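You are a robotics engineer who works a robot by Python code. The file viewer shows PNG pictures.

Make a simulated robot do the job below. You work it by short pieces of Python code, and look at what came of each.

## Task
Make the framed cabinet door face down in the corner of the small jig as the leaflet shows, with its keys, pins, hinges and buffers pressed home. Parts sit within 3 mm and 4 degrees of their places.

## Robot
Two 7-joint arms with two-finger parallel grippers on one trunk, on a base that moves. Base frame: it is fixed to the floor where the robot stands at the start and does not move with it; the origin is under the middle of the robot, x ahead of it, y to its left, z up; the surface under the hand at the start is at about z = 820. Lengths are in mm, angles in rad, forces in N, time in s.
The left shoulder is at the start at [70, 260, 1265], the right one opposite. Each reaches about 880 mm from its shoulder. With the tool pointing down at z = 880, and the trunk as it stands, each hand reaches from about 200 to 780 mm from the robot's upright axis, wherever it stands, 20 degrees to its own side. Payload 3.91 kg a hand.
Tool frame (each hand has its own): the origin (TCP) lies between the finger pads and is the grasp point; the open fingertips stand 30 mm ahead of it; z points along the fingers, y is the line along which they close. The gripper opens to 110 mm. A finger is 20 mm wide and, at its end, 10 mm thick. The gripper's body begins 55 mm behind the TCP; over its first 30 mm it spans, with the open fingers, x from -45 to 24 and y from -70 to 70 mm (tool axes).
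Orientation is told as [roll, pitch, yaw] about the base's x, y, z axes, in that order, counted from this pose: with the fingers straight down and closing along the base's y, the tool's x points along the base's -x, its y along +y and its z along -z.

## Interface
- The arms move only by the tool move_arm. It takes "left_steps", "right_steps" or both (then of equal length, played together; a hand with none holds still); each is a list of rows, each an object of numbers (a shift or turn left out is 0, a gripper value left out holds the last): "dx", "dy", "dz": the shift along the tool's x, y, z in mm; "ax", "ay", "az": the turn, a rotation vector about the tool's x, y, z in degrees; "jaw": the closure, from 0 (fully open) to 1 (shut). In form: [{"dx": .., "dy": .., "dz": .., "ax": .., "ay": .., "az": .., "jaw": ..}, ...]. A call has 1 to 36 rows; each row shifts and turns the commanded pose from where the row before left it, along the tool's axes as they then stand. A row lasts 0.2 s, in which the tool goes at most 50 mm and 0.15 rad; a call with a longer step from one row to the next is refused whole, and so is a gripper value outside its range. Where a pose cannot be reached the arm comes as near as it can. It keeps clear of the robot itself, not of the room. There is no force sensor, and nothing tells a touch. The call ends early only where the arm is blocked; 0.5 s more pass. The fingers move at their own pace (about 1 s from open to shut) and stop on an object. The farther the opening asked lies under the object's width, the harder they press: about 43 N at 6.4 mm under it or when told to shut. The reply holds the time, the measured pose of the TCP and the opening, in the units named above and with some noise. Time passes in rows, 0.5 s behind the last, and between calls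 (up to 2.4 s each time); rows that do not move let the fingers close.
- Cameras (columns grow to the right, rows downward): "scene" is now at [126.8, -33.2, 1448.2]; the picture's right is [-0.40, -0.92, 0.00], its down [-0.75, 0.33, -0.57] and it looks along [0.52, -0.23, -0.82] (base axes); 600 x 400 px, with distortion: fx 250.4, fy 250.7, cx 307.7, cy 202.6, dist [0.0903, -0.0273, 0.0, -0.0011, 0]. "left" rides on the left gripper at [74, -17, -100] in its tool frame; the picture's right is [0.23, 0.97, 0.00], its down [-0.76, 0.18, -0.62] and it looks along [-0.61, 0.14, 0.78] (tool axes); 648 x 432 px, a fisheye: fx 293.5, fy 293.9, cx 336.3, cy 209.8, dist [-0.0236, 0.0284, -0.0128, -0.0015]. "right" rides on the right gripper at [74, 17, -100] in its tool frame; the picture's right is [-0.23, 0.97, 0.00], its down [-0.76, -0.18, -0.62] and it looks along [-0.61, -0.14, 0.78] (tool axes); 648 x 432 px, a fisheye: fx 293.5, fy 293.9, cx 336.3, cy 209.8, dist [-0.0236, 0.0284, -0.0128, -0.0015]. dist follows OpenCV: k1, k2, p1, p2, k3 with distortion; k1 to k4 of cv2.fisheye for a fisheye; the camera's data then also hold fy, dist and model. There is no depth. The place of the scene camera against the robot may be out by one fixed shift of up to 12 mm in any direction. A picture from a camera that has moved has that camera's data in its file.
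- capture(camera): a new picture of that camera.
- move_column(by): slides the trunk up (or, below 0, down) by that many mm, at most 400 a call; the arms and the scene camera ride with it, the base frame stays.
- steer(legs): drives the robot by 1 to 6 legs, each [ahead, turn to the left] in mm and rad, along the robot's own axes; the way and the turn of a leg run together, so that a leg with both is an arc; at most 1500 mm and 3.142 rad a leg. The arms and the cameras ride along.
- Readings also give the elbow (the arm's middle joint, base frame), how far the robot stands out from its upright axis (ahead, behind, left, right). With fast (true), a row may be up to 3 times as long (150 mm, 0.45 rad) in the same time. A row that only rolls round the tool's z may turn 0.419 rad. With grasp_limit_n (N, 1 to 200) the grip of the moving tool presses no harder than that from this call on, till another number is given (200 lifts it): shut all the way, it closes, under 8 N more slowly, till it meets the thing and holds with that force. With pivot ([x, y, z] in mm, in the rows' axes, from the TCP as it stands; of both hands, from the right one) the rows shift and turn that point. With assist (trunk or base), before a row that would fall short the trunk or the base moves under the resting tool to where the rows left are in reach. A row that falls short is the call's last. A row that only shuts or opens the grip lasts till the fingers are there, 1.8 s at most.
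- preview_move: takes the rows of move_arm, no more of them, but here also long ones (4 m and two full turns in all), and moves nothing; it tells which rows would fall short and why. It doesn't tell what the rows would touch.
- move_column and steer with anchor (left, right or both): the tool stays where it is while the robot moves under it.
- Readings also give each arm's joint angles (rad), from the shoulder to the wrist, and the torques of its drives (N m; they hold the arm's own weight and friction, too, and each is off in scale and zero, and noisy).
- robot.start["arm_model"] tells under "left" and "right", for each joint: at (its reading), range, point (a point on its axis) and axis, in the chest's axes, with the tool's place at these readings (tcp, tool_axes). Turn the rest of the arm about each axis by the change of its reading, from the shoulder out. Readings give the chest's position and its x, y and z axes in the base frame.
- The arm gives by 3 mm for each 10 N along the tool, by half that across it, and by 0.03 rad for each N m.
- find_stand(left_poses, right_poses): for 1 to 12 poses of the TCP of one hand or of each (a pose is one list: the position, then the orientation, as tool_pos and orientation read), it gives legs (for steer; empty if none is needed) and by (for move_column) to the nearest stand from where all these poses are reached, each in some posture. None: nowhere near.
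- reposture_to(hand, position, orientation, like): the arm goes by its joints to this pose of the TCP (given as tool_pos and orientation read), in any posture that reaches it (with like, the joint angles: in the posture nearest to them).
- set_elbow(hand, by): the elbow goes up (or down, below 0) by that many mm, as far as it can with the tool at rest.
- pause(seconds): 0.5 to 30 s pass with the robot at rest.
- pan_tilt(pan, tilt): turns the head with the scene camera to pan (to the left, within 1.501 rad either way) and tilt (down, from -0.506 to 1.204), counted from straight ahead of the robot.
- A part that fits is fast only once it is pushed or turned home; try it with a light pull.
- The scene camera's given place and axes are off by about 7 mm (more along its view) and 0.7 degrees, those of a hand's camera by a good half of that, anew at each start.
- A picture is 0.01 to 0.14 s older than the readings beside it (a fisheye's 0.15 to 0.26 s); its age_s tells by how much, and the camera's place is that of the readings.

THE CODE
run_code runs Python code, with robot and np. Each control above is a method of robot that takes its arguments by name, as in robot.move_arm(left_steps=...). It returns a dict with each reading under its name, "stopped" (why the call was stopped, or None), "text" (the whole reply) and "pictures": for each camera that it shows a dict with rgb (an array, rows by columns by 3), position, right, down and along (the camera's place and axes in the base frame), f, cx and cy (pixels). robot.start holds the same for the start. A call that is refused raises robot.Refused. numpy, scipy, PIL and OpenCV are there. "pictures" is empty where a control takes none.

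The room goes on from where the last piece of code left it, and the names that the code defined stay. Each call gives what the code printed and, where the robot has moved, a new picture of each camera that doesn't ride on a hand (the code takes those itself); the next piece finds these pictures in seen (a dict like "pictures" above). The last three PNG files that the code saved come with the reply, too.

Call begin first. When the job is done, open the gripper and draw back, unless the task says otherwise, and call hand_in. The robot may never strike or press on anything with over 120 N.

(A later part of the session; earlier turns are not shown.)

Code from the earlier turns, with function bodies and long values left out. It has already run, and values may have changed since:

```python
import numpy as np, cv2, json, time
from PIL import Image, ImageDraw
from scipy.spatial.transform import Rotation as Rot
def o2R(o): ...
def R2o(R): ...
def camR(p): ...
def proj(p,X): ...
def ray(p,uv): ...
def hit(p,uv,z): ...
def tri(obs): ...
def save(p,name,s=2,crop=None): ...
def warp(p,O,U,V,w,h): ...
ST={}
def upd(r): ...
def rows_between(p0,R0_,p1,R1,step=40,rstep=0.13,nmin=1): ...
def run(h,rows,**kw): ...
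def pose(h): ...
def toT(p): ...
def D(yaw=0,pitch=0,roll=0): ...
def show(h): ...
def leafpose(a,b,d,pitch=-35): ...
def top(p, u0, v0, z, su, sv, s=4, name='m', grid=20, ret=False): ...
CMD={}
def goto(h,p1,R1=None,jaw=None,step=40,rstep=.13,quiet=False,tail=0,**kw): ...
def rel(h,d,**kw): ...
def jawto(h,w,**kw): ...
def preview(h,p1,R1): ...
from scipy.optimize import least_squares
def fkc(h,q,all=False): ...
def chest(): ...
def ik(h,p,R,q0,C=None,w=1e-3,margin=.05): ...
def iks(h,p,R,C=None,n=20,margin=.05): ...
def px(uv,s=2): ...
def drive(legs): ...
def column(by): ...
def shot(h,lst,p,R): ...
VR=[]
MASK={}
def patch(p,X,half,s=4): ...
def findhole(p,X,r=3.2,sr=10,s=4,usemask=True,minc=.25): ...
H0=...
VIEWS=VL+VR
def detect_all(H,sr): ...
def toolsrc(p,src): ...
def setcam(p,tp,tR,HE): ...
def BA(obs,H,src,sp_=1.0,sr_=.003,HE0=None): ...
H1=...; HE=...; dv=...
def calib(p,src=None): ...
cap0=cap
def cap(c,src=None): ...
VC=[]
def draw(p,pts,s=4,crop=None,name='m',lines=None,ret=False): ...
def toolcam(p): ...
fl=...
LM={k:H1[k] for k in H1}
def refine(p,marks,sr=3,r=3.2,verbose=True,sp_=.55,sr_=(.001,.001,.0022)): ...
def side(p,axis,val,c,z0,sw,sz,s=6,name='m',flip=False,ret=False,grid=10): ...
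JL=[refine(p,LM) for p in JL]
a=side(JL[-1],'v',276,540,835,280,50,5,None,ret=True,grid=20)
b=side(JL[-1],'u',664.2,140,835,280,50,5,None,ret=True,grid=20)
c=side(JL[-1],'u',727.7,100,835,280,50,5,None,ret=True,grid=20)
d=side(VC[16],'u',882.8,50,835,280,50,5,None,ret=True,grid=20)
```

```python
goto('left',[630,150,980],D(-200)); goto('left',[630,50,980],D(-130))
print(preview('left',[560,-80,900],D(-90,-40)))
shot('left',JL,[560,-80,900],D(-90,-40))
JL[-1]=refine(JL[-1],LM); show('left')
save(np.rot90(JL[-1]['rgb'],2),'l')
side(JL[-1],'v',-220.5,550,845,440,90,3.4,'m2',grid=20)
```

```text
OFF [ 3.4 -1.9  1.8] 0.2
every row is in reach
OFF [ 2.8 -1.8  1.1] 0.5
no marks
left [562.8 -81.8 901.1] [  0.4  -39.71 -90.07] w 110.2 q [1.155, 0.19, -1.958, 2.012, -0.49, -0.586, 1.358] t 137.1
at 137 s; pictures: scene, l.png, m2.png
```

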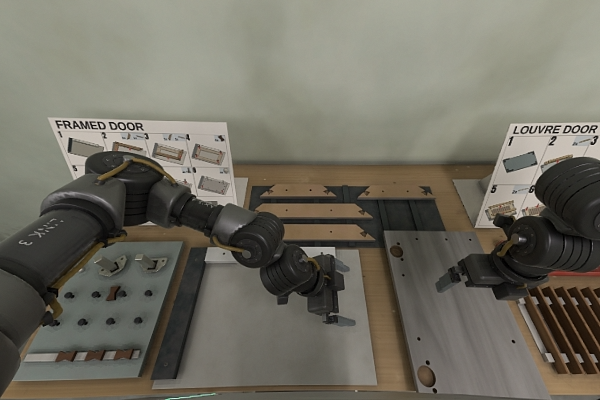

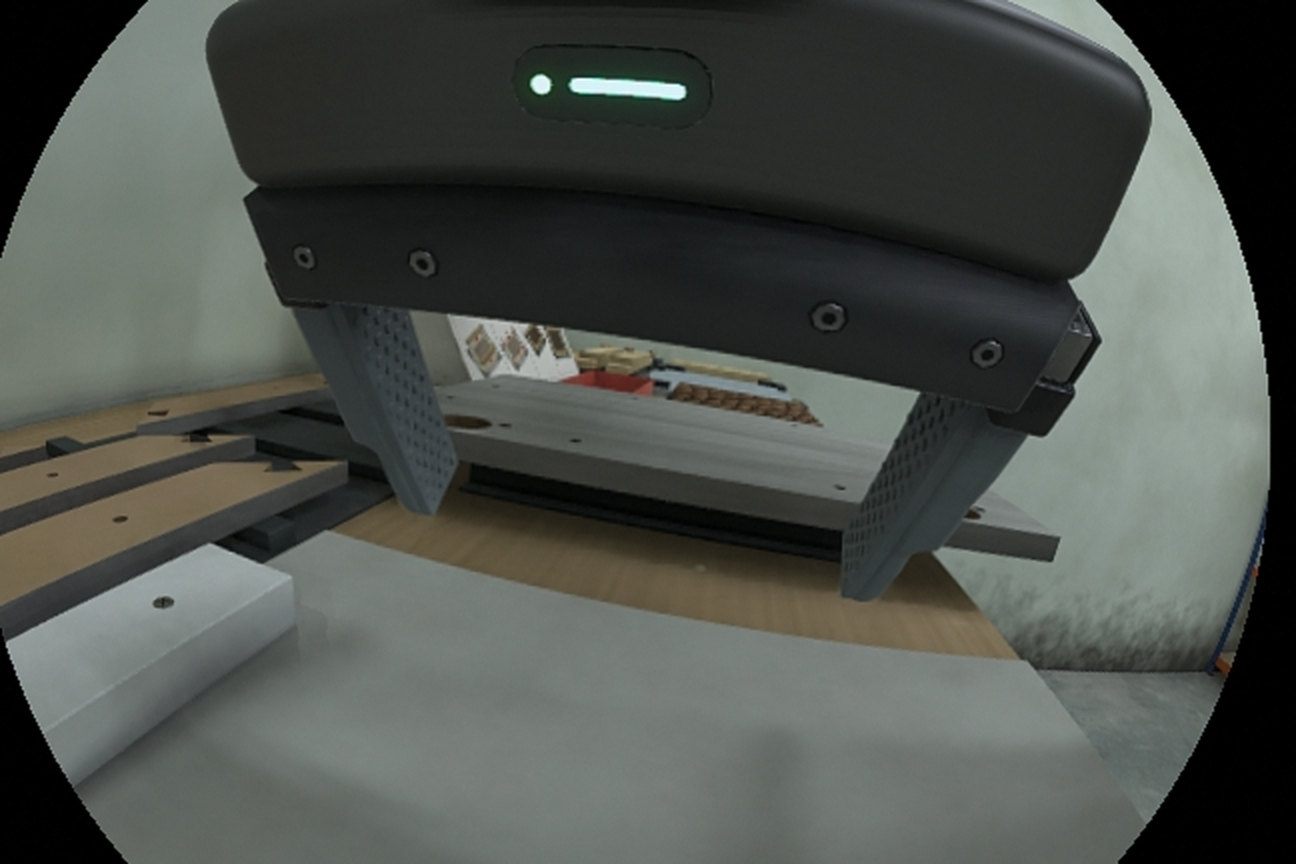

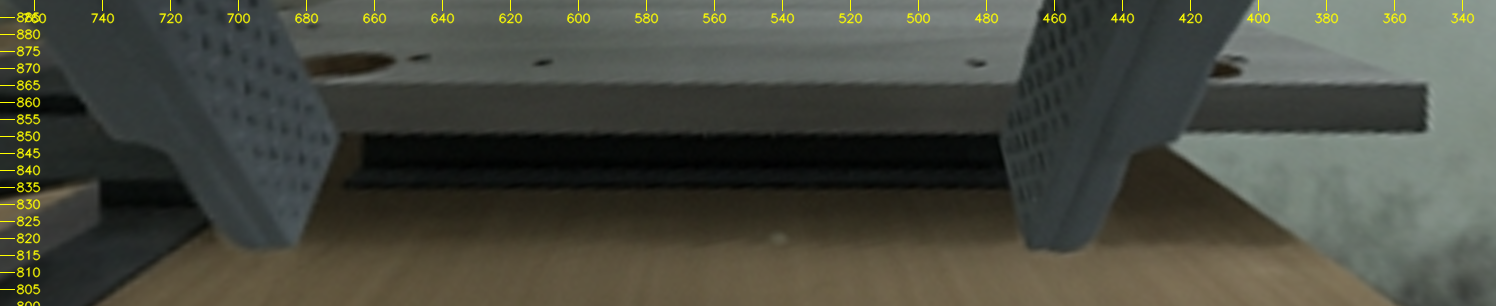

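```python
def meas(h):
    p=cap0(h); return toolsrc(p,('tool','cam'))
def sync(h,a=1.0):
    p,R=meas(h)
    if h in CMD and a<1:
        p0,Rc=CMD[h]; p=p0+a*(p-p0); R=Rc@Rot.from_rotvec(a*Rot.from_matrix(Rc.T@R).as_rotvec()).as_matrix()
    CMD[h]=(p,R)
sync('left')
goto('left',[620,60,1000],D(-90,0)); sync('left',.5)
goto('left',[660,330,1040],D(-120,0)); sync('left',.3); show('left')
goto('right',[720,-300,1000],D(-180)); 
shot('right',VR,[860,-250,990],D(-180)); G=refine(VR[-1],LM)
top(G,880,-220,844.2,150,340,4.2,'m1',grid=10)
top(VC[0],830,0,844.2,240,420,3.5,'m2',grid=10)
for k,X in (('d0',[904.4,-251,844.2]),('d1',[904.4,-331,844.2])): print(findhole(G,X)[1:])
```

```text
OFF [-2.8  1.4 -1.2] 0.2
left [ 657.2  331.4 1038.8] [ 0.0000e+00 -1.1000e-01 -1.1986e+02] w 110.2 q [1.916, 0.873, -2.142, 2.269, -1.201, -0.016, 0.805] t 141.3
OFF [-1.7 -0.5  2.6] 0.2
refine ['b1', 'c1', 'd0', 'p0'] [-0.38 -1.03  1.09] [ 0.6 -0.2 -0.4] res 0.18
(array([ 904.52252925, -251.03597114,  844.19993724]), np.float32(3.2691963))
(array([ 904.49844541, -331.03629586,  844.19996779]), np.float32(3.2722037))
at 145 s; pictures: scene, m1.png, m2.png
```

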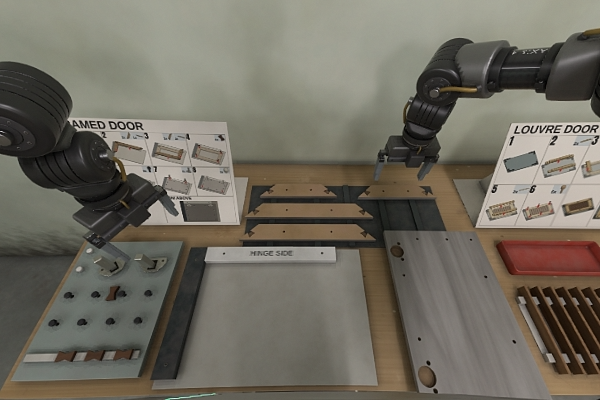

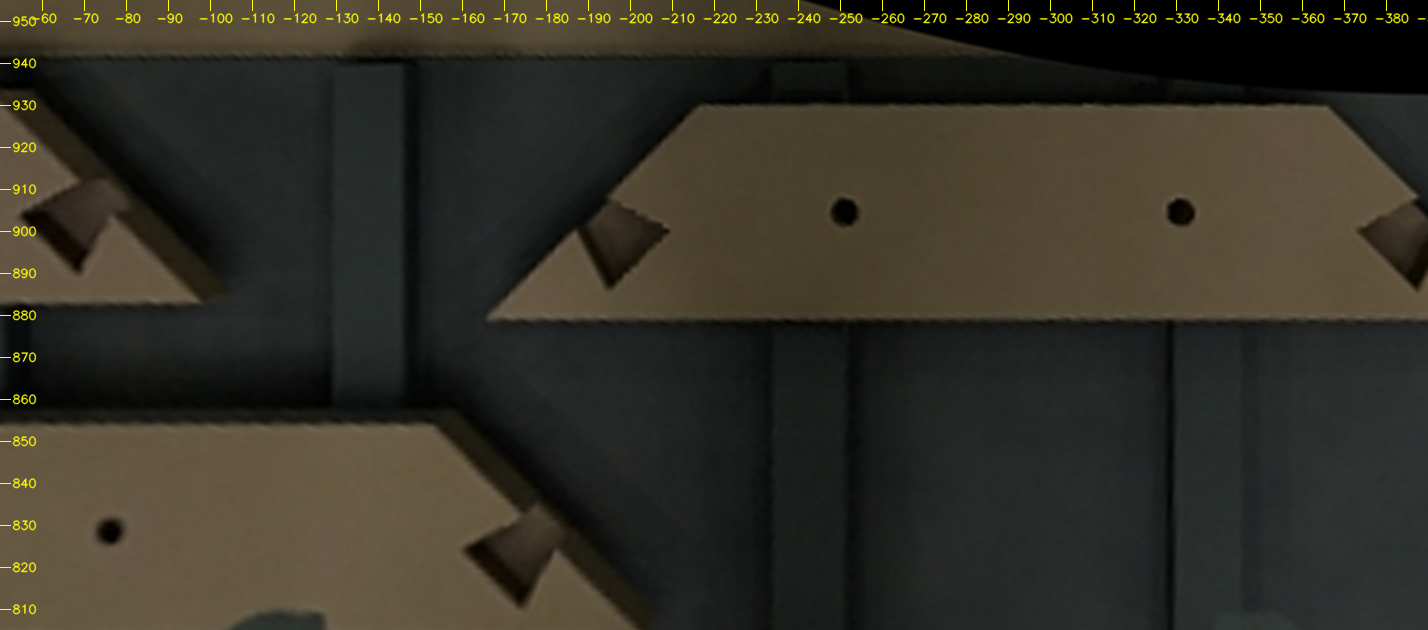

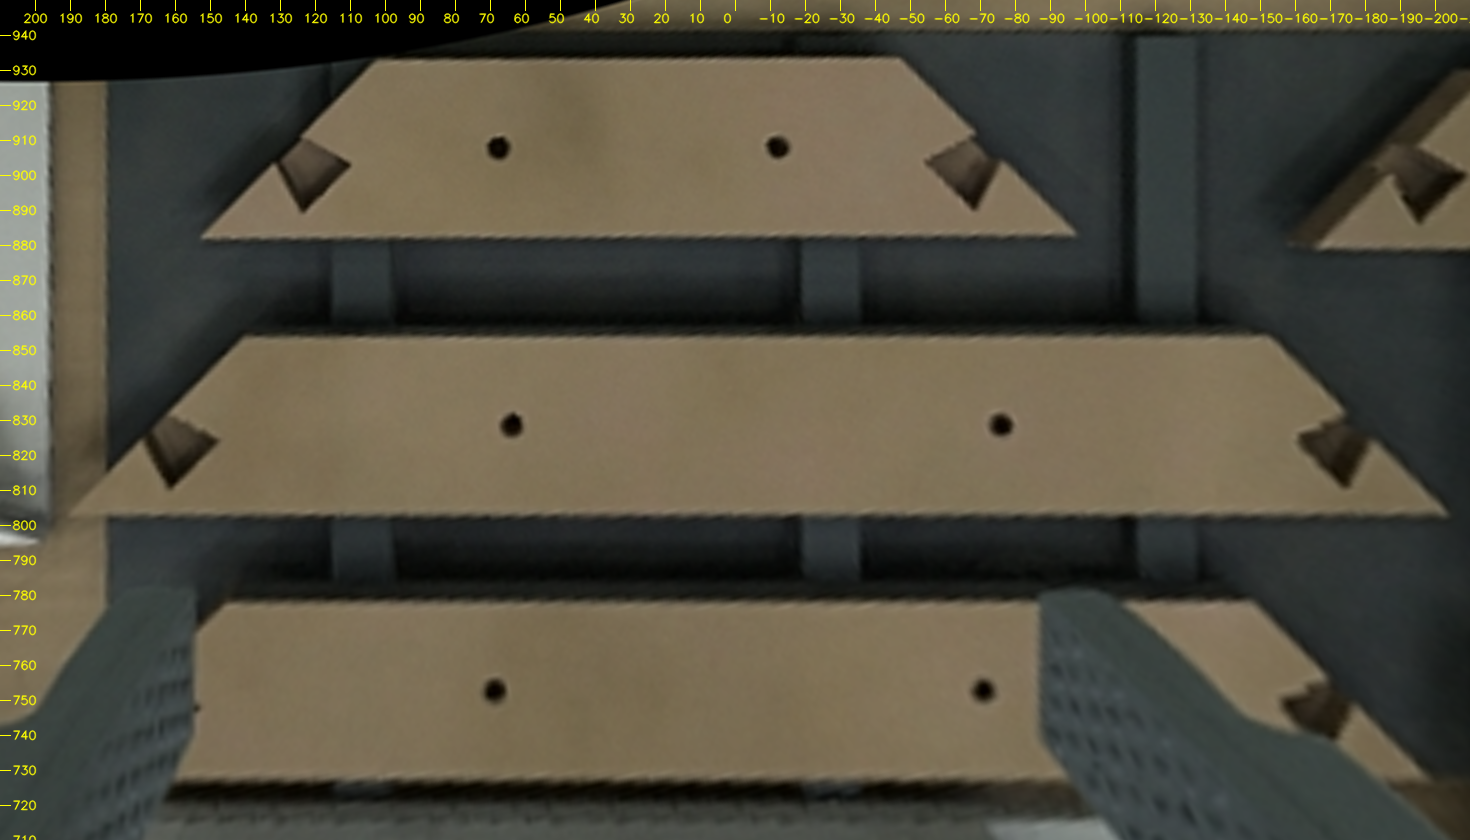

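```python
COV={}
def reset(h):
    CMD[h]=meas(h); COV[h]=np.diag([1.2]*3+[.004]*3)**2
def skew(d): return np.array([[0,-d[2],d[1]],[d[2],0,-d[0]],[-d[1],d[0],0]])
def kupdate(h):
    p,R=pose(h); p0,Rc=CMD[h]; P=COV[h]
    y=np.r_[p-p0,Rot.from_matrix(R@Rc.T).as_rotvec()]; N=np.diag([.9]*3+[.003]*3)**2
    K=P@np.linalg.inv(P+N); x=K@y; COV[h]=(np.eye(6)-K)@P
    CMD[h]=(p0+x[:3],Rot.from_rotvec(x[3:]).as_matrix()@Rc)
def path(h,way,step=40,rstep=.13,tail=0,free=True,quiet=False,jaw=None,dry=False,**kw):
    if h not in CMD or h not in COV: reset(h)
    p0,Rc=CMD[h]; ps=p0; rows=[]
    for w in way:
        p1=np.array(w[0],float); R1=w[1] if len(w)>1 and w[1] is not None else Rc
        rows+=rows_between(p0,Rc,p1,R1,w[2] if len(w)>2 else step,rstep); p0,Rc=p1,R1
    if jaw is not None: rows[0]['jaw']=float(np.clip(1-jaw/110,0,1))
    rows+=[{} for i in range(tail)]
    if dry:
        print(len(rows),robot.preview_move(**{h+'_steps':rows[:36]})['text']); return
    for i in range(0,len(rows),36):
        r=upd(robot.move_arm(**{h+'_steps':rows[i:i+36]},**kw))
        head=r['text'].split('clock:')[0].strip()+' '.join(l for l in r['text'].split('\n') if 'out of reach' in l or 'blocked' in l)
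        if head or r.get('stopped'):
            print('MSG',head); CMD.pop(h); raise RuntimeError('short/blocked at %s (wanted %s)'%(pose(h)[0].round(1),p0.round(1)))
    F=np.eye(6); F[:3,3:]=-skew(p0-ps); COV[h]=F@COV[h]@F.T+np.diag([.03]*3+[1e-4]*3)**2
    CMD[h]=(p0,Rc)
    p,R=pose(h); e=p-p0; ea=np.degrees(Rot.from_matrix(R.T@Rc).magnitude())
    if (np.linalg.norm(e)>3.5 or ea>1.2) and not quiet: print('OFF',e.round(1),round(ea,1))
    if free and np.linalg.norm(p0-ps)>15: kupdate(h)
    return e
def goto(h,p,R=None,**kw): return path(h,[(p,R)],**kw)
def rel(h,d,**kw):
    if h not in CMD: reset(h)
    return goto(h,CMD[h][0]+np.array(d,float),**kw)
def dev(h):
    p,R=meas(h); return (p-CMD[h][0]).round(2),np.degrees(Rot.from_matrix(R@CMD[h][1].T).as_rotvec()).round(2)
def edge(p,A,B,sr=3,n=40,sign=0,usemask=True):
    A=np.array(A,float);B=np.array(B,float);d=(B-A)/np.linalg.norm(B-A);nn=np.array([-d[1],d[0],0]);nn/=np.linalg.norm(nn)
    t=np.linspace(0,1,n);s=np.arange(-sr,sr+.01,.1);L=np.linalg.norm(B-A)
    tt=np.linspace(0,1,n*6)
    P=A+(B-A)*tt[:,None,None]+nn*s[None,:,None]; uv=proj(p,P).astype(np.float32)
    im=cv2.remap(p['rgb'].astype(np.float32),uv[...,0],uv[...,1],cv2.INTER_CUBIC).reshape(n,6,len(s),3).mean(1)
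    m=cv2.remap(MASK[p['hand']],uv[...,0],uv[...,1],cv2.INTER_NEAREST,borderValue=1).reshape(n,-1).max(1) if usemask else np.zeros(n)
    g=np.linalg.norm(np.gradient(im,axis=1),axis=2)
    if sign: g=np.maximum(sign*np.gradient(im.mean(2),axis=1),0)
    pts=[]
    for i in range(n):
        if m[i]: continue
        w=np.maximum(g[i]-.5*g[i].max(),0); j=np.argmax(g[i]); w[np.abs(s-s[j])>1.5]=0
        if w.sum()>0: pts.append((tt[6*i:6*i+6].mean(),(w*s).sum()/w.sum()))
    if len(pts)<5: return None
    pts=np.array(pts); f=least_squares(lambda x:x[0]+(x[1]-x[0])*pts[:,0]-pts[:,1],[np.median(pts[:,1])]*2,loss='cauchy',f_scale=.15)
    return (A+nn*f.x[0]).round(2),(B+nn*f.x[1]).round(2),round(float(np.median(abs(f.fun))),2),len(pts)
reset('left');reset('right')
LM['d1']=np.array([904.5,-331.05,844.2])
for i,p in enumerate(JL[:3]+VC):
    if p['position'][0]>664: 
        e=edge(p,[664.2,260,846.5],[664.2,-60,846.5])
        if e and e[3]>15: print('far',i,p['position'].round(),e)
for i,p in enumerate(JL[:5]):
    print('left',i,p['position'].round(),edge(p,[650,276,846.5],[420,276,846.5]))
print(edge(VC[0],[802.5,170,844.2],[802.5,-180,844.2]),edge(VC[0],[854.5,130,844.2],[854.5,-140,844.2]))
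print(edge(VC[0],[882,140,844.2],[882,-80,844.2]),edge(VC[0],[934,95,844.2],[934,-40,844.2]))
print(edge(G,[881,-167.5,844.2],[898,-184.5,844.2]),edge(G,[912,-198.5,844.2],[928,-214.5,844.2]))
```

```text
far 1 [ 719.  183. 1144.] (array([663.98, 260.  , 846.5 ]), array([664.3, -60. , 846.5]), 0.05, 40)
far 2 [ 719.  211. 1054.] (array([664.07, 260.  , 846.5 ]), array([664.39, -60.  , 846.5 ]), 0.03, 40)
far 3 [ 929.   63. 1135.] (array([664.86, 260.  , 846.5 ]), array([664.73, -60.  , 846.5 ]), 0.18, 30)
far 6 [ 889.   42. 1033.] (array([664.22, 260.  , 846.5 ]), array([664.65, -60.  , 846.5 ]), 0.12, 33)
far 9 [ 833.  -87. 1096.] (array([664.54, 260.  , 846.5 ]), array([664.43, -60.  , 846.5 ]), 0.06, 19)
far 10 [ 813.  -58. 1041.] (array([664.5, 260. , 846.5]), array([664.46, -60.  , 846.5 ]), 0.03, 16)
far 11 [ 888.   36. 1058.] (array([664.67, 260.  , 846.5 ]), array([664.94, -60.  , 846.5 ]), 0.09, 19)
far 12 [ 875.   66. 1066.] (array([664.31, 260.  , 846.5 ]), array([664.52, -60.  , 846.5 ]), 0.05, 29)
far 13 [ 828.  134. 1040.] (array([664.75, 260.  , 846.5 ]), array([664.72, -60.  , 846.5 ]), 0.03, 20)
far 14 [ 807.  157. 1046.] (array([664.88, 260.  , 846.5 ]), array([664.7, -60. , 846.5]), 0.06, 19)
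far 21 [ 925.  -80. 1134.] (array([664.69, 260.  , 846.5 ]), array([665.04, -60.  , 846.5 ]), 0.23, 24)
far 24 [ 888.  -50. 1033.] (array([665.11, 260.  , 846.5 ]), array([664.76, -60.  , 846.5 ]), 0.18, 30)
far 30 [ 888.  -42. 1055.] (array([664.31, 260.  , 846.5 ]), array([664.64, -60.  , 846.5 ]), 0.09, 34)
far 31 [ 854.   95. 1038.] (array([664.18, 260.  , 846.5 ]), array([664.68, -60.  , 846.5 ]), 0.03, 29)
far 32 [ 840.  116. 1044.] (array([664.87, 260.  , 846.5 ]), array([664.76, -60.  , 846.5 ]), 0.03, 24)
far 33 [ 798.   46. 1120.] (array([664.47, 260.  , 846.5 ]), array([664.1, -60. , 846.5]), 0.04, 24)
far 39 [ 735. -361. 1163.] (array([664.22, 260.  , 846.5 ]), array([664.18, -60.  , 846.5 ]), 0.08, 40)
left 0 [ 587.  278. 1153.] (array([650.  , 276.26, 846.5 ]), array([420.  , 275.46, 846.5 ]), 0.15, 19)
left 1 [ 719.  183. 1144.] (array([650.  , 276.98, 846.5 ]), array([420.  , 276.42, 846.5 ]), 0.21, 26)
left 2 [ 719.  211. 1054.] (array([650.  , 276.69, 846.5 ]), array([420.  , 277.55, 846.5 ]), 0.16, 17)
left 3 [ 594.   82. 1055.] (array([650.  , 277.27, 846.5 ]), array([420.  , 276.92, 846.5 ]), 0.1, 35)
left 4 [ 524.  110. 1020.] (array([650.  , 276.42, 846.5 ]), array([420.  , 276.41, 846.5 ]), 0.11, 35)
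(array([802.86, 170.  , 844.2 ]), array([ 803.11, -180.  ,  844.2 ]), 0.07, 40) (array([853.9, 130. , 844.2]), array([ 854.17, -140.  ,  844.2 ]), 0.07, 40)
(array([882.01, 140.  , 844.2 ]), array([882.85, -80.  , 844.2 ]), 0.07, 40) (array([933.13,  95.  , 844.2 ]), array([933.74, -40.  , 844.2 ]), 0.05, 34)
(array([ 881.11, -167.39,  844.2 ]), array([ 898.19, -184.31,  844.2 ]), 0.05, 40) (array([ 912.17, -198.33,  844.2 ]), array([ 928.16, -214.34,  844.2 ]), 0.04, 40)
at 145 s; pictures: none, as the robot has not moved
```

```python
goto('left',[620,200,900],D(-180),jaw=0); goto('left',[620,200,868],tail=2); print(ST['left_grip_width'])
def probe(h,dz,n,stop=2.2):
    for i in range(n):
        rel(h,[0,0,-dz],free=False,quiet=True,tail=1); p,R=meas(h)
        print(CMD[h][0][2].round(2),p.round(2),(p-CMD[h][0]).round(2),ST[h+'_joint torques'][:5])
        if p[2]-CMD[h][0][2]>stop: break
probe('left',1.5,12)
K1=cap('left',('tool','cam')); K1=refine(K1,LM,sp_=1); print(K1['T'][0]); save(K1,'l')
rel('left',[0,0,40])
```

```text
0.0
867.31 [621.76 200.34 869.04] [1.69 0.38 1.73] [18.83, -0.28, 5.95, 2.15, 0.0]
865.81 [621.35 199.09 866.13] [ 1.28 -0.87  0.32] [18.69, 0.24, 6.32, 2.37, 0.08]
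864.31 [620.97 199.88 865.39] [ 0.89 -0.08  1.08] [18.89, 0.21, 6.05, 1.97, 0.14]
862.81 [621.6  199.81 863.13] [ 1.53 -0.15  0.32] [18.65, 0.02, 5.75, 2.29, 0.05]
861.31 [621.82 200.15 862.52] [1.74 0.19 1.21] [18.74, 0.47, 6.01, 2.7, 0.15]
859.81 [622.49 200.48 860.03] [2.42 0.52 0.22] [19.27, 0.32, 5.81, 2.91, 0.14]
858.31 [621.7  200.35 858.16] [ 1.63  0.39 -0.14] [18.75, -0.17, 5.62, 2.54, 0.05]
856.81 [621.75 200.22 857.72] [1.67 0.26 0.91] [18.26, 0.68, 5.54, 2.23, 0.15]
855.31 [621.74 200.25 857.69] [1.67 0.29 2.39] [16.86, 1.21, 4.8, 1.59, -0.12]
refine ['f0'] [ 0.16 -0.08 -0.03] [-0.  0. -0.] res 0.0
[621.89732358 200.17558231 857.66151301]
at 154 s; pictures: scene, l.png
```

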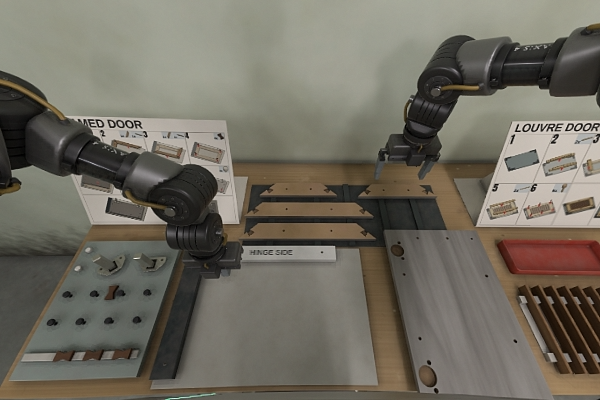

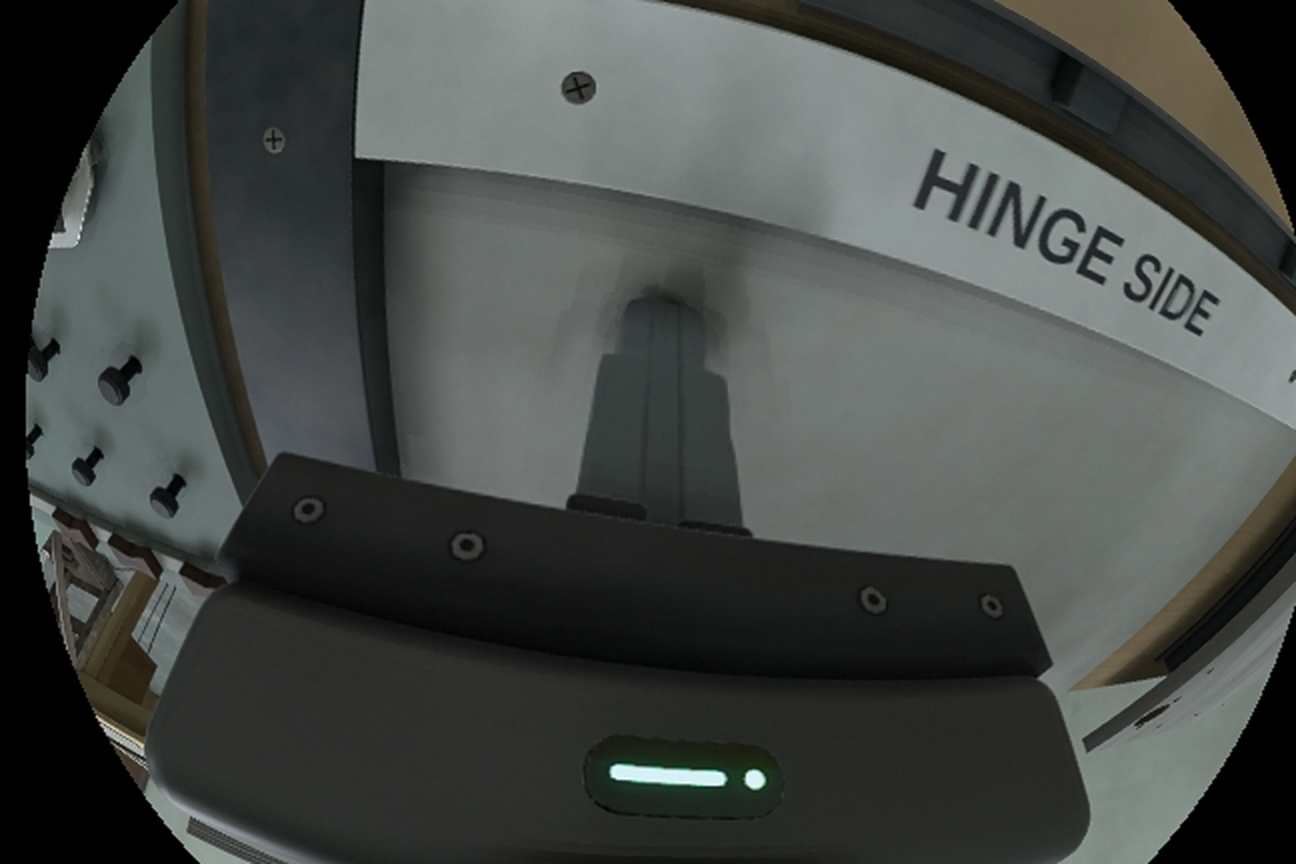

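```python
def drive(legs):
    r=upd(robot.steer(legs=legs)); CMD.clear(); print('chest',chest()[0].round(1),np.degrees(Rot.from_matrix(chest()[1]).as_euler('xyz')).round(2),r['text'].split('clock:')[0]); return r
np.set_printoptions(suppress=True,linewidth=160)
goto('left',[660,150,1000],D(-120),jaw=66)
goto('right',[680,-380,1050],D(-150))
drive([[60,0]]); column(-40)
goto('left',[850,40,980],D(-90)); goto('left',[908,27.7,915],D(-90),tail=2); show('left')
K=refine(cap('left'),LM); print(K['T'][0],np.degrees(R2o(K['T'][1]))); save(K,'l')
```

```text
chest [ 319.     0.2 1311.5] [0.02 0.1  0.22] 
chest [ 316.     1.  1272.6]
left [909.9  30.1 913.6] [  0.06   0.11 -90.07] w 65.6 q [1.595, -0.106, -2.087, 1.031, -1.127, 0.278, 1.192] t 164.1
refine ['a0', 'b0', 'c0', 'c1'] [ 0.   -0.65 -0.79] [-0.1 -0.1 -0.3] res 0.13
[910.34395181  29.34148493 913.01654379] [  0.03962037   0.09675913 -90.00590844]
at 164 s; pictures: scene, l.png
```

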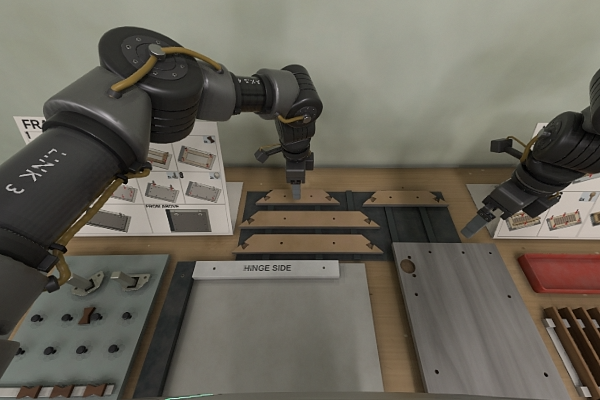

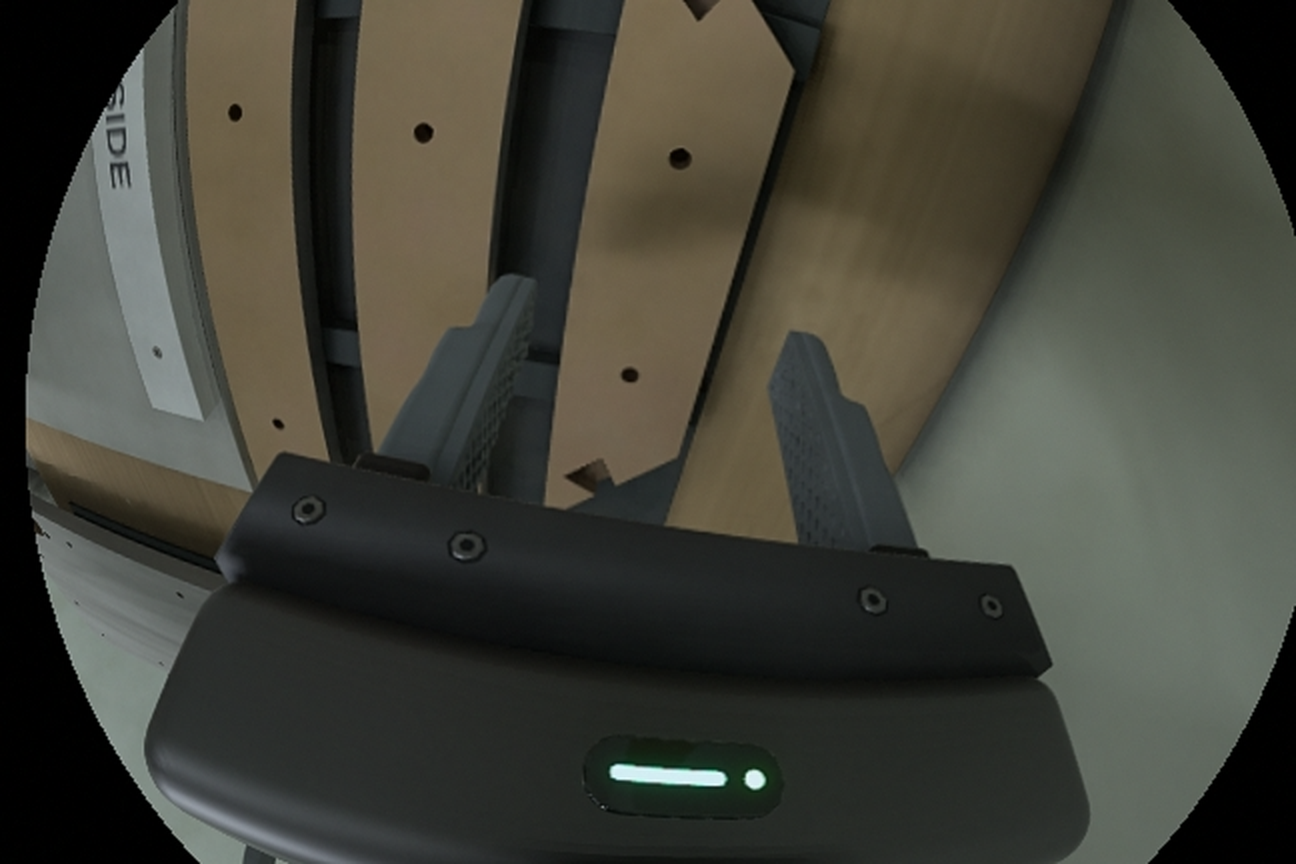

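```python
BODY={'left':[(0,225),(110,225),(138,222),(190,234),(300,256),(440,273),(508,279),(648,290),(648,432),(0,432)],
      'right':[(0,290),(143,280),(230,272),(350,259),(470,238),(530,226),(648,215),(648,432),(0,432)]}
_mc={}
def getmask(p):
    key=(p['hand'],int(round(p['w'])))
    if key not in _mc:
        m=np.zeros((432,648),np.uint8); cv2.fillPoly(m,[np.array(BODY[key[0]])],1); tc=toolcam(p); w=p['w']/2
        for sy in(-1,1):
            for (z0,z1,t) in((31,0,11),(2,-50,19)):
                P=np.array([[x,sy*y,z] for x in(-11,11) for y in(w-1,w+t) for z in np.linspace(z0,z1,5)],float)
                cv2.fillConvexPoly(m,cv2.convexHull(np.round(proj(tc,P)).astype(np.int32)),1)
        yy,xx=np.mgrid[:432,:648]; m[np.hypot(xx-336,yy-210)>312]=1; m[:2]=1; _mc[key]=m
    return _mc[key]
exec(open('lib6.py').read().replace("MASK[p['hand']]","getmask(p)"))
import inspect
def edge(p,A,B,sr=3,n=40,sign=0,usemask=True):
    A=np.array(A,float);B=np.array(B,float);d=(B-A)/np.linalg.norm(B-A);nn=np.array([-d[1],d[0],0]);nn/=np.linalg.norm(nn)
    s=np.arange(-sr,sr+.01,.1); tt=np.linspace(0,1,n*6)
    P=A+(B-A)*tt[:,None,None]+nn*s[None,:,None]; uv=proj(p,P).astype(np.float32)
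    im=cv2.remap(p['rgb'].astype(np.float32),uv[...,0],uv[...,1],cv2.INTER_CUBIC).reshape(n,6,len(s),3).mean(1)
    m=cv2.remap(getmask(p),uv[...,0],uv[...,1],cv2.INTER_NEAREST,borderValue=1).reshape(n,-1).max(1) if usemask else np.zeros(n)
    g=np.linalg.norm(np.gradient(im,axis=1),axis=2)
    if sign: g=np.maximum(sign*np.gradient(im.mean(2),axis=1),0)
    pts=[]
    for i in range(n):
        if m[i]: continue
        w=np.maximum(g[i]-.5*g[i].max(),0); j=np.argmax(g[i]); w[np.abs(s-s[j])>1.5]=0
        if w.sum()>0: pts.append((tt[6*i:6*i+6].mean(),(w*s).sum()/w.sum()))
    if len(pts)<5: return None
    pts=np.array(pts); f=least_squares(lambda x:x[0]+(x[1]-x[0])*pts[:,0]-pts[:,1],[np.median(pts[:,1])]*2,loss='cauchy',f_scale=.15)
    return (A+nn*f.x[0]).round(2),(B+nn*f.x[1]).round(2),round(float(np.median(abs(f.fun))),2),len(pts)
def adopt(h,K): CMD[h]=(K['T'][0].copy(),K['T'][1].copy()); COV[h]=np.diag([.7]*3+[.003]*3)**2
def grip(h,w,lim=None):
    kw={} if lim is None else dict(grasp_limit_n=lim)
    r=upd(robot.move_arm(**{h+'_steps':[dict(jaw=float(np.clip(1-w/110,0,1)))]},**kw)); print(h,'width',ST[h+'_grip_width']); return r
def yawof(R): return np.degrees(R2o(R))[2]
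def pT(K): print('T',K['T'][0].round(2),np.degrees(R2o(K['T'][1])).round(2))
adopt('left',K)
path('left',[([907.9,27.7,895],D(-90)),([907.9,27.7,863.8],D(-90),12)],free=False,tail=1); print(dev('left'))
grip('left',0,30); print(dev('left'))
rel('left',[0,0,50],step=12,free=False,tail=2)
K=cap('left'); save(K,'l'); show('left')
```

```text
(array([ 1.14, -1.02,  1.7 ]), array([ 0.09, -0.09,  0.05]))
left width 50.1
(array([1.35, 1.52, 0.98]), array([-0.36, -0.1 ,  0.01]))
left [908.8  26.8 915.4] [  0.06  -0.4  -89.95] w 50.1 q [1.59, -0.099, -2.056, 1.04, -1.145, 0.258, 1.187] t 168.4
at 168 s; pictures: scene, l.png
```

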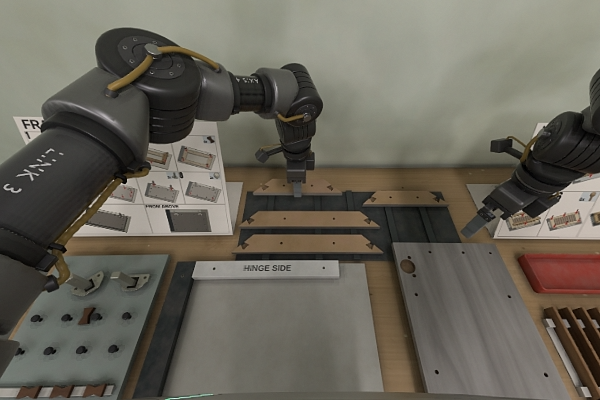

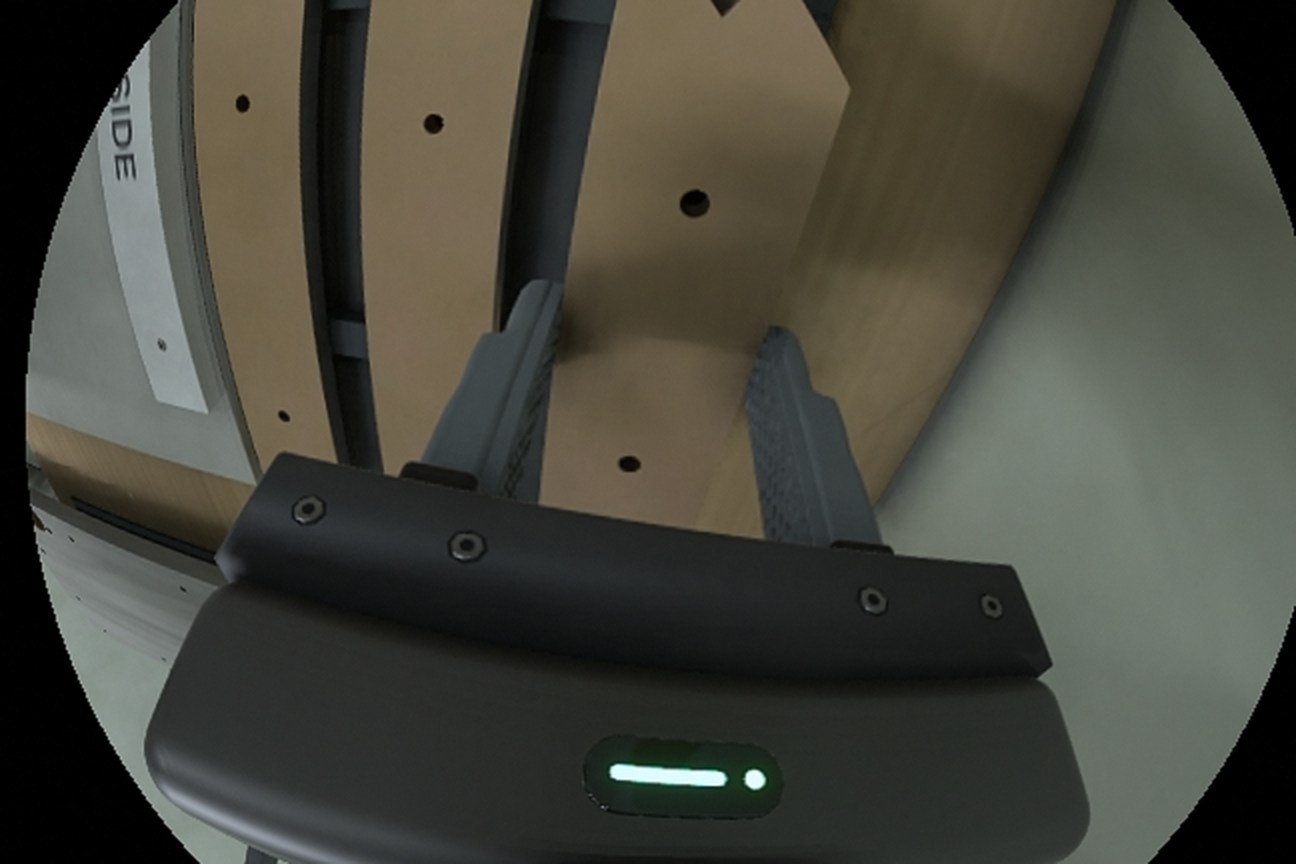

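```python
def inv(p):
    q=dict(p); q['rgb']=np.clip(160-p['rgb'].astype(float),0,255); return q
for k,X in (('g0',[667.5,298.3,846.3]),('g1',[438.5,298.3,846.3])):
    o=[]
    for p in JL[:5]+[K1]+VC:
        if np.linalg.norm(p['position'][:2]-X[:2])<300:
            f=findhole(inv(p),X,r=3,sr=4,minc=.03)
            if f: o.append((p,f[0])); print(k,p['position'].round(),f[1].round(2),f[2])
def held(K,half,z0):
    tc=toolcam(K); f=[findhole(tc,[s*half,0,z0],sr=6) for s in(1,-1)]
    if f[0] and f[1]:
        uv=np.array([f[0][0],f[1][0]]); zs=np.linspace(z0-5,z0+5,201); L=[np.linalg.norm(np.subtract(*hit(tc,uv,z))) for z in zs]; z=np.interp(2*half,L,zs)
        P=hit(tc,uv,z); print('held holes',P.round(2).tolist()); return P
    print('held: only',[x and x[1] for x in f]); return f
HP=held(K,40,20.5)
for k in('c0','c1'): LM.pop(k)
rel('left',[0,0,60])
goto('left',[720,150,980],D(-135))
drive([[-170,0]]); column(30)
goto('left',[538.6,236,900],D(-180),tail=2); show('left')
K=cap('left'); HP2=held(K,40,20.5); save(K,'l'); K=refine(K,LM); pT(K)
```

```text
g0 [ 719.  183. 1144.] [667.01 298.38 846.3 ] 3.3057845
g0 [ 719.  211. 1054.] [667.13 298.6  846.3 ] 3.1361647
g0 [ 594.   82. 1055.] [666.31 299.09 846.3 ] 3.6460736
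g0 [ 524.  110. 1020.] [665.61 298.09 846.3 ] 3.7348826
g0 [699. 213. 963.] [667.25 298.16 846.3 ] 2.936337
g1 [ 594.   82. 1055.] [436.63 299.31 846.3 ] 3.4113722
g1 [ 524.  110. 1020.] [436.34 298.46 846.3 ] 3.252893
held holes [[39.66, 0.06, 21.48], [-40.34, 0.1, 21.48]]
chest [ 144.3   -0.4 1275.2] [ 0.   -0.09  0.02] 
chest [ 147.3   -0.6 1303. ]
left [538.2 236.1 901.7] [ -0.06  -0.06 179.85] w 50.1 q [1.597, 0.55, -2.194, 2.142, -1.03, -0.295, -0.072] t 176.2
held holes [[39.56, 0.12, 21.56], [-40.44, 0.06, 21.56]]
no marks
T [538.85 236.2  901.63] [ -0.1   -0.03 179.89]
at 176 s; pictures: scene, l.png
```

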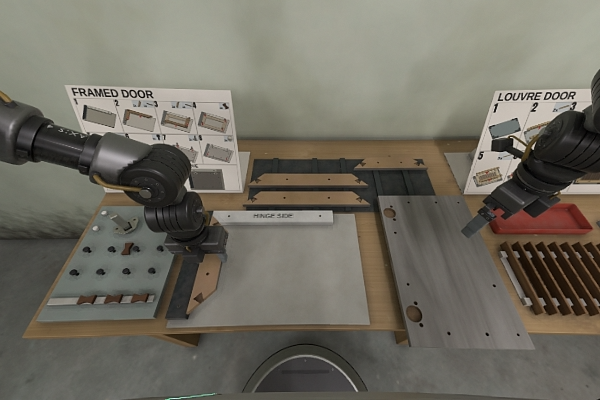

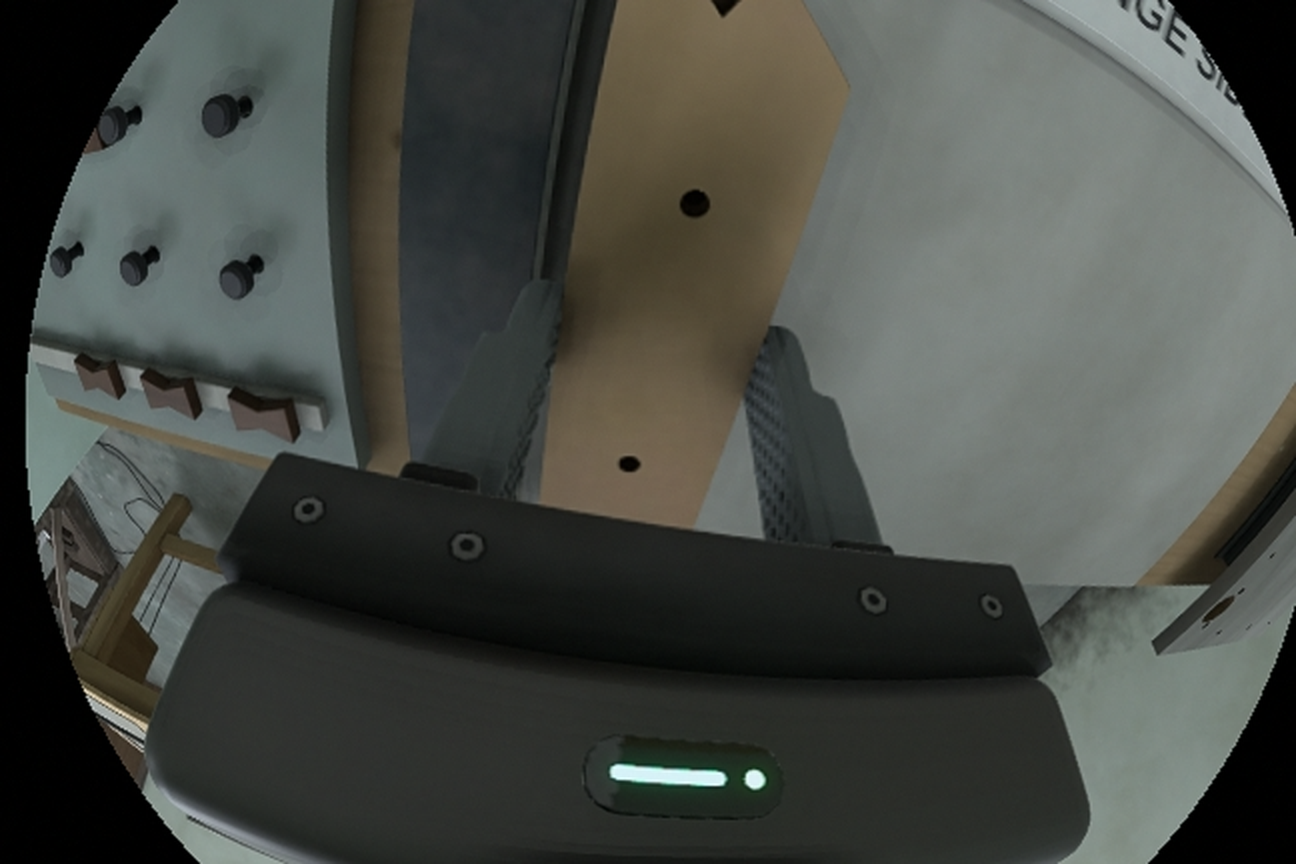

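```python
adopt('left',K)
path('left',[([537,235.5,875],D(-180),20),([537,235.5,862.3],D(-180),6)],free=False,tail=1); print(dev('left'),ST['left_joint torques'])
rel('left',[2.3,0,0],free=False,tail=1); print(dev('left'),ST['left_joint torques'])
rel('left',[0,0,-1.2],free=False,tail=1); print(dev('left'),ST['left_joint torques'])
grip('left',56)
rel('left',[0,0,45],step=15,free=False)
goto('left',[600,220,960],D(-180),tail=2,jaw=110)
K=refine(cap('left'),LM); save(K,'l')
for X in([578.6,235.5,840.3],[498.6,235.5,840.3]): print(findhole(K,X))
top(K,600,230,840.3,200,200,5,'m1',10)
```

```text
(array([-1.45,  0.11,  0.19]), array([ 0.08,  0.06, -0.14])) [19.69, 1.41, 6.44, 2.7, -0.1, 0.2, 0.1]
(array([-1.87, -0.17,  0.48]), array([0.1 , 0.04, 0.03])) [20.16, 0.43, 6.66, 2.54, 0.07, 0.03, 0.09]
(array([-1.44, -0.7 ,  0.45]), array([ 0.08,  0.15, -0.  ])) [19.52, -0.2, 6.69, 1.68, 0.03, -0.06, 0.1]
left width 56.5
refine ['f1'] [ 0.02 -0.4   0.52] [-0.6 -0.1 -0.4] res 0.05
(array([306.6609157, 129.7766115]), array([577.93759808, 235.79503436, 840.29991489]), np.float32(3.2890413))
(array([293.10195212, 204.14115875]), array([498.16056276, 235.89707063, 840.29995198]), np.float32(3.2691443))
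at 182 s; pictures: scene, l.png, m1.png
```

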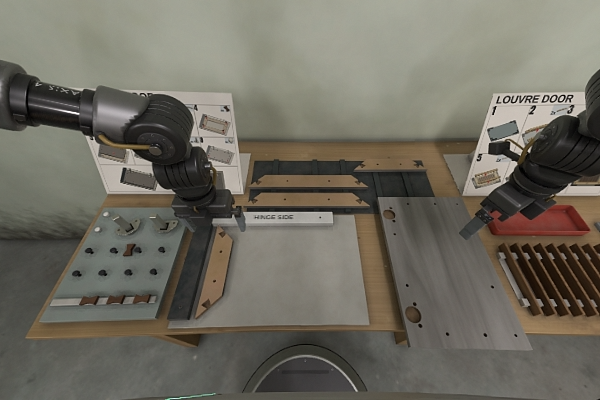

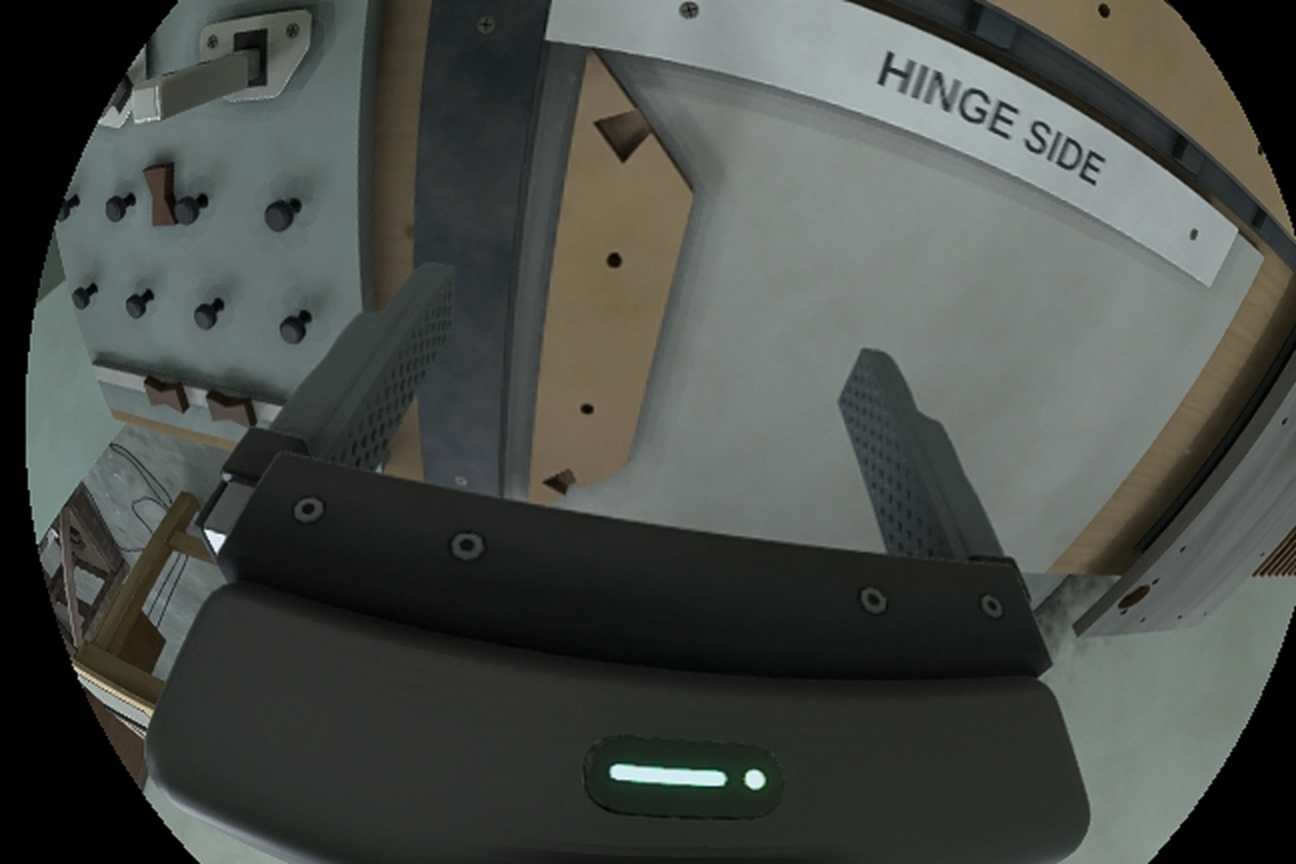

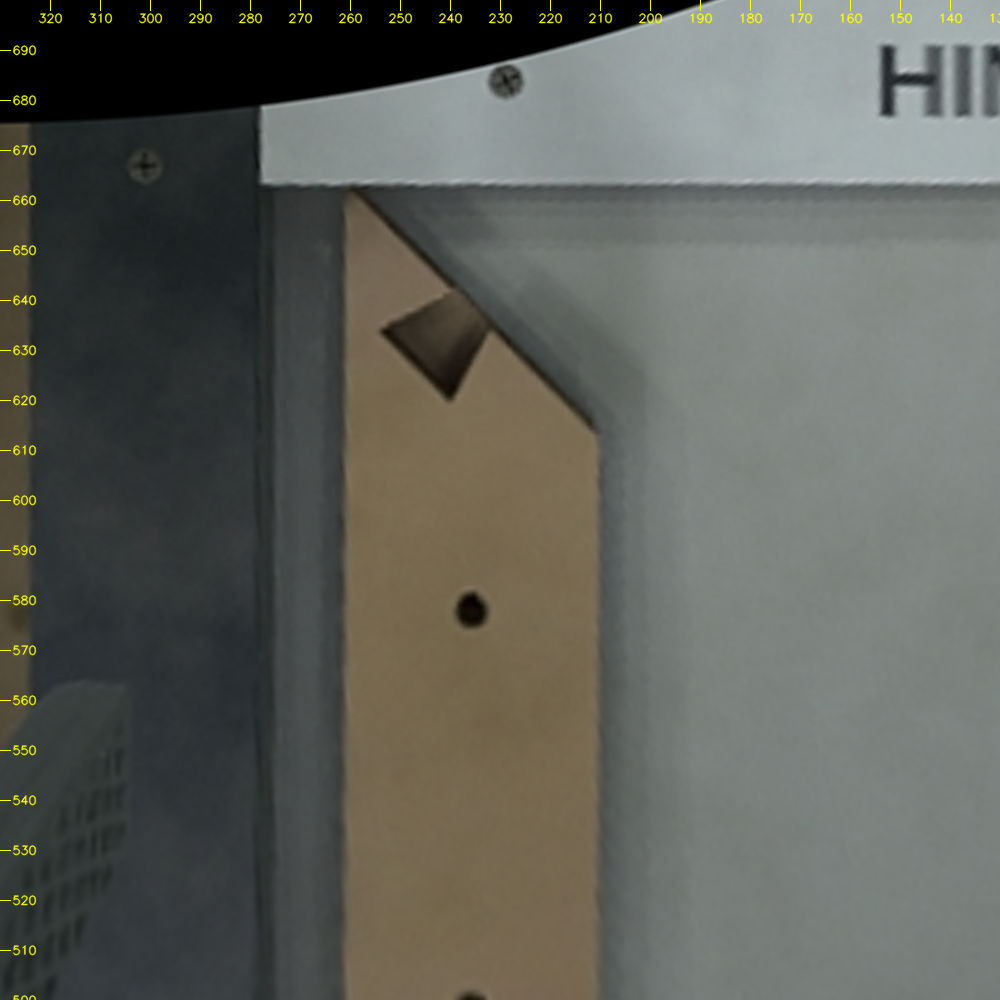

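```python
goto('left',[538,194,910],D(-90),jaw=100)
goto('left',[538,194,861],D(-90),step=15,tail=1); print(dev('left'))
goto('left',[538,213,861],step=4,free=False,tail=1); print(dev('left'),ST['left_joint torques'])
K=cap('left'); top(K,538,250,840.3,200,120,5,'m1',10)
for i in range(3):
    rel('left',[0,1.3,0],free=False,tail=1); print(CMD['left'][0].round(1),dev('left'),ST['left_joint torques'])
    K=cap('left'); print([ (findhole(K,X) or [0,0])[1] for X in([578.6,250,840.3],[498.6,250,840.3])], edge(K,[470,276.3,846.3],[610,276.3,846.3],sr=1.5))
top(K,538,250,840.3,200,120,5,'m2',10)
```

```text
(array([0.41, 1.19, 0.39]), array([-0.03, -0.06,  0.32]))
(array([ 0.17, -1.24,  0.49]), array([-0.02, -0.11,  0.15])) [19.03, 0.71, 6.85, 2.61, -0.11, 0.15, 0.12]
[538.  214.3 861. ] (array([0.32, 0.08, 1.04]), array([ 0.05, -0.06,  0.2 ])) [18.72, 1.29, 6.69, 2.32, -0.06, 0.14, 0.04]
[array([577.73626968, 250.21705672, 840.29989267]), array([498.2106872 , 249.86307946, 840.29997256])] (array([470.  , 275.66, 846.3 ]), array([610.  , 276.83, 846.3 ]), 0.08, 40)
[538.  215.6 861. ] (array([ 0.85, -0.36,  1.15]), array([-0.  , -0.06,  0.23])) [19.44, 1.06, 6.87, 2.49, 0.01, 0.04, 0.08]
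[array([577.92587145, 251.01326071, 840.29993797]), array([498.06103236, 250.65039059, 840.29995278])] (array([470.  , 276.77, 846.3 ]), array([610.  , 277.42, 846.3 ]), 0.03, 40)
[538.  216.9 861. ] (array([ 0.47, -1.56,  0.77]), array([-0.16, -0.02,  0.06])) [18.9, 1.7, 5.71, 2.52, -0.53, -0.09, 0.18]
[array([577.53812569, 251.47304211, 840.30003799]), array([497.78059224, 251.49606375, 840.29998546])] (array([470. , 277.5, 846.3]), array([610.  , 276.83, 846.3 ]), 0.16, 40)
at 190 s; pictures: scene, m1.png, m2.png
```

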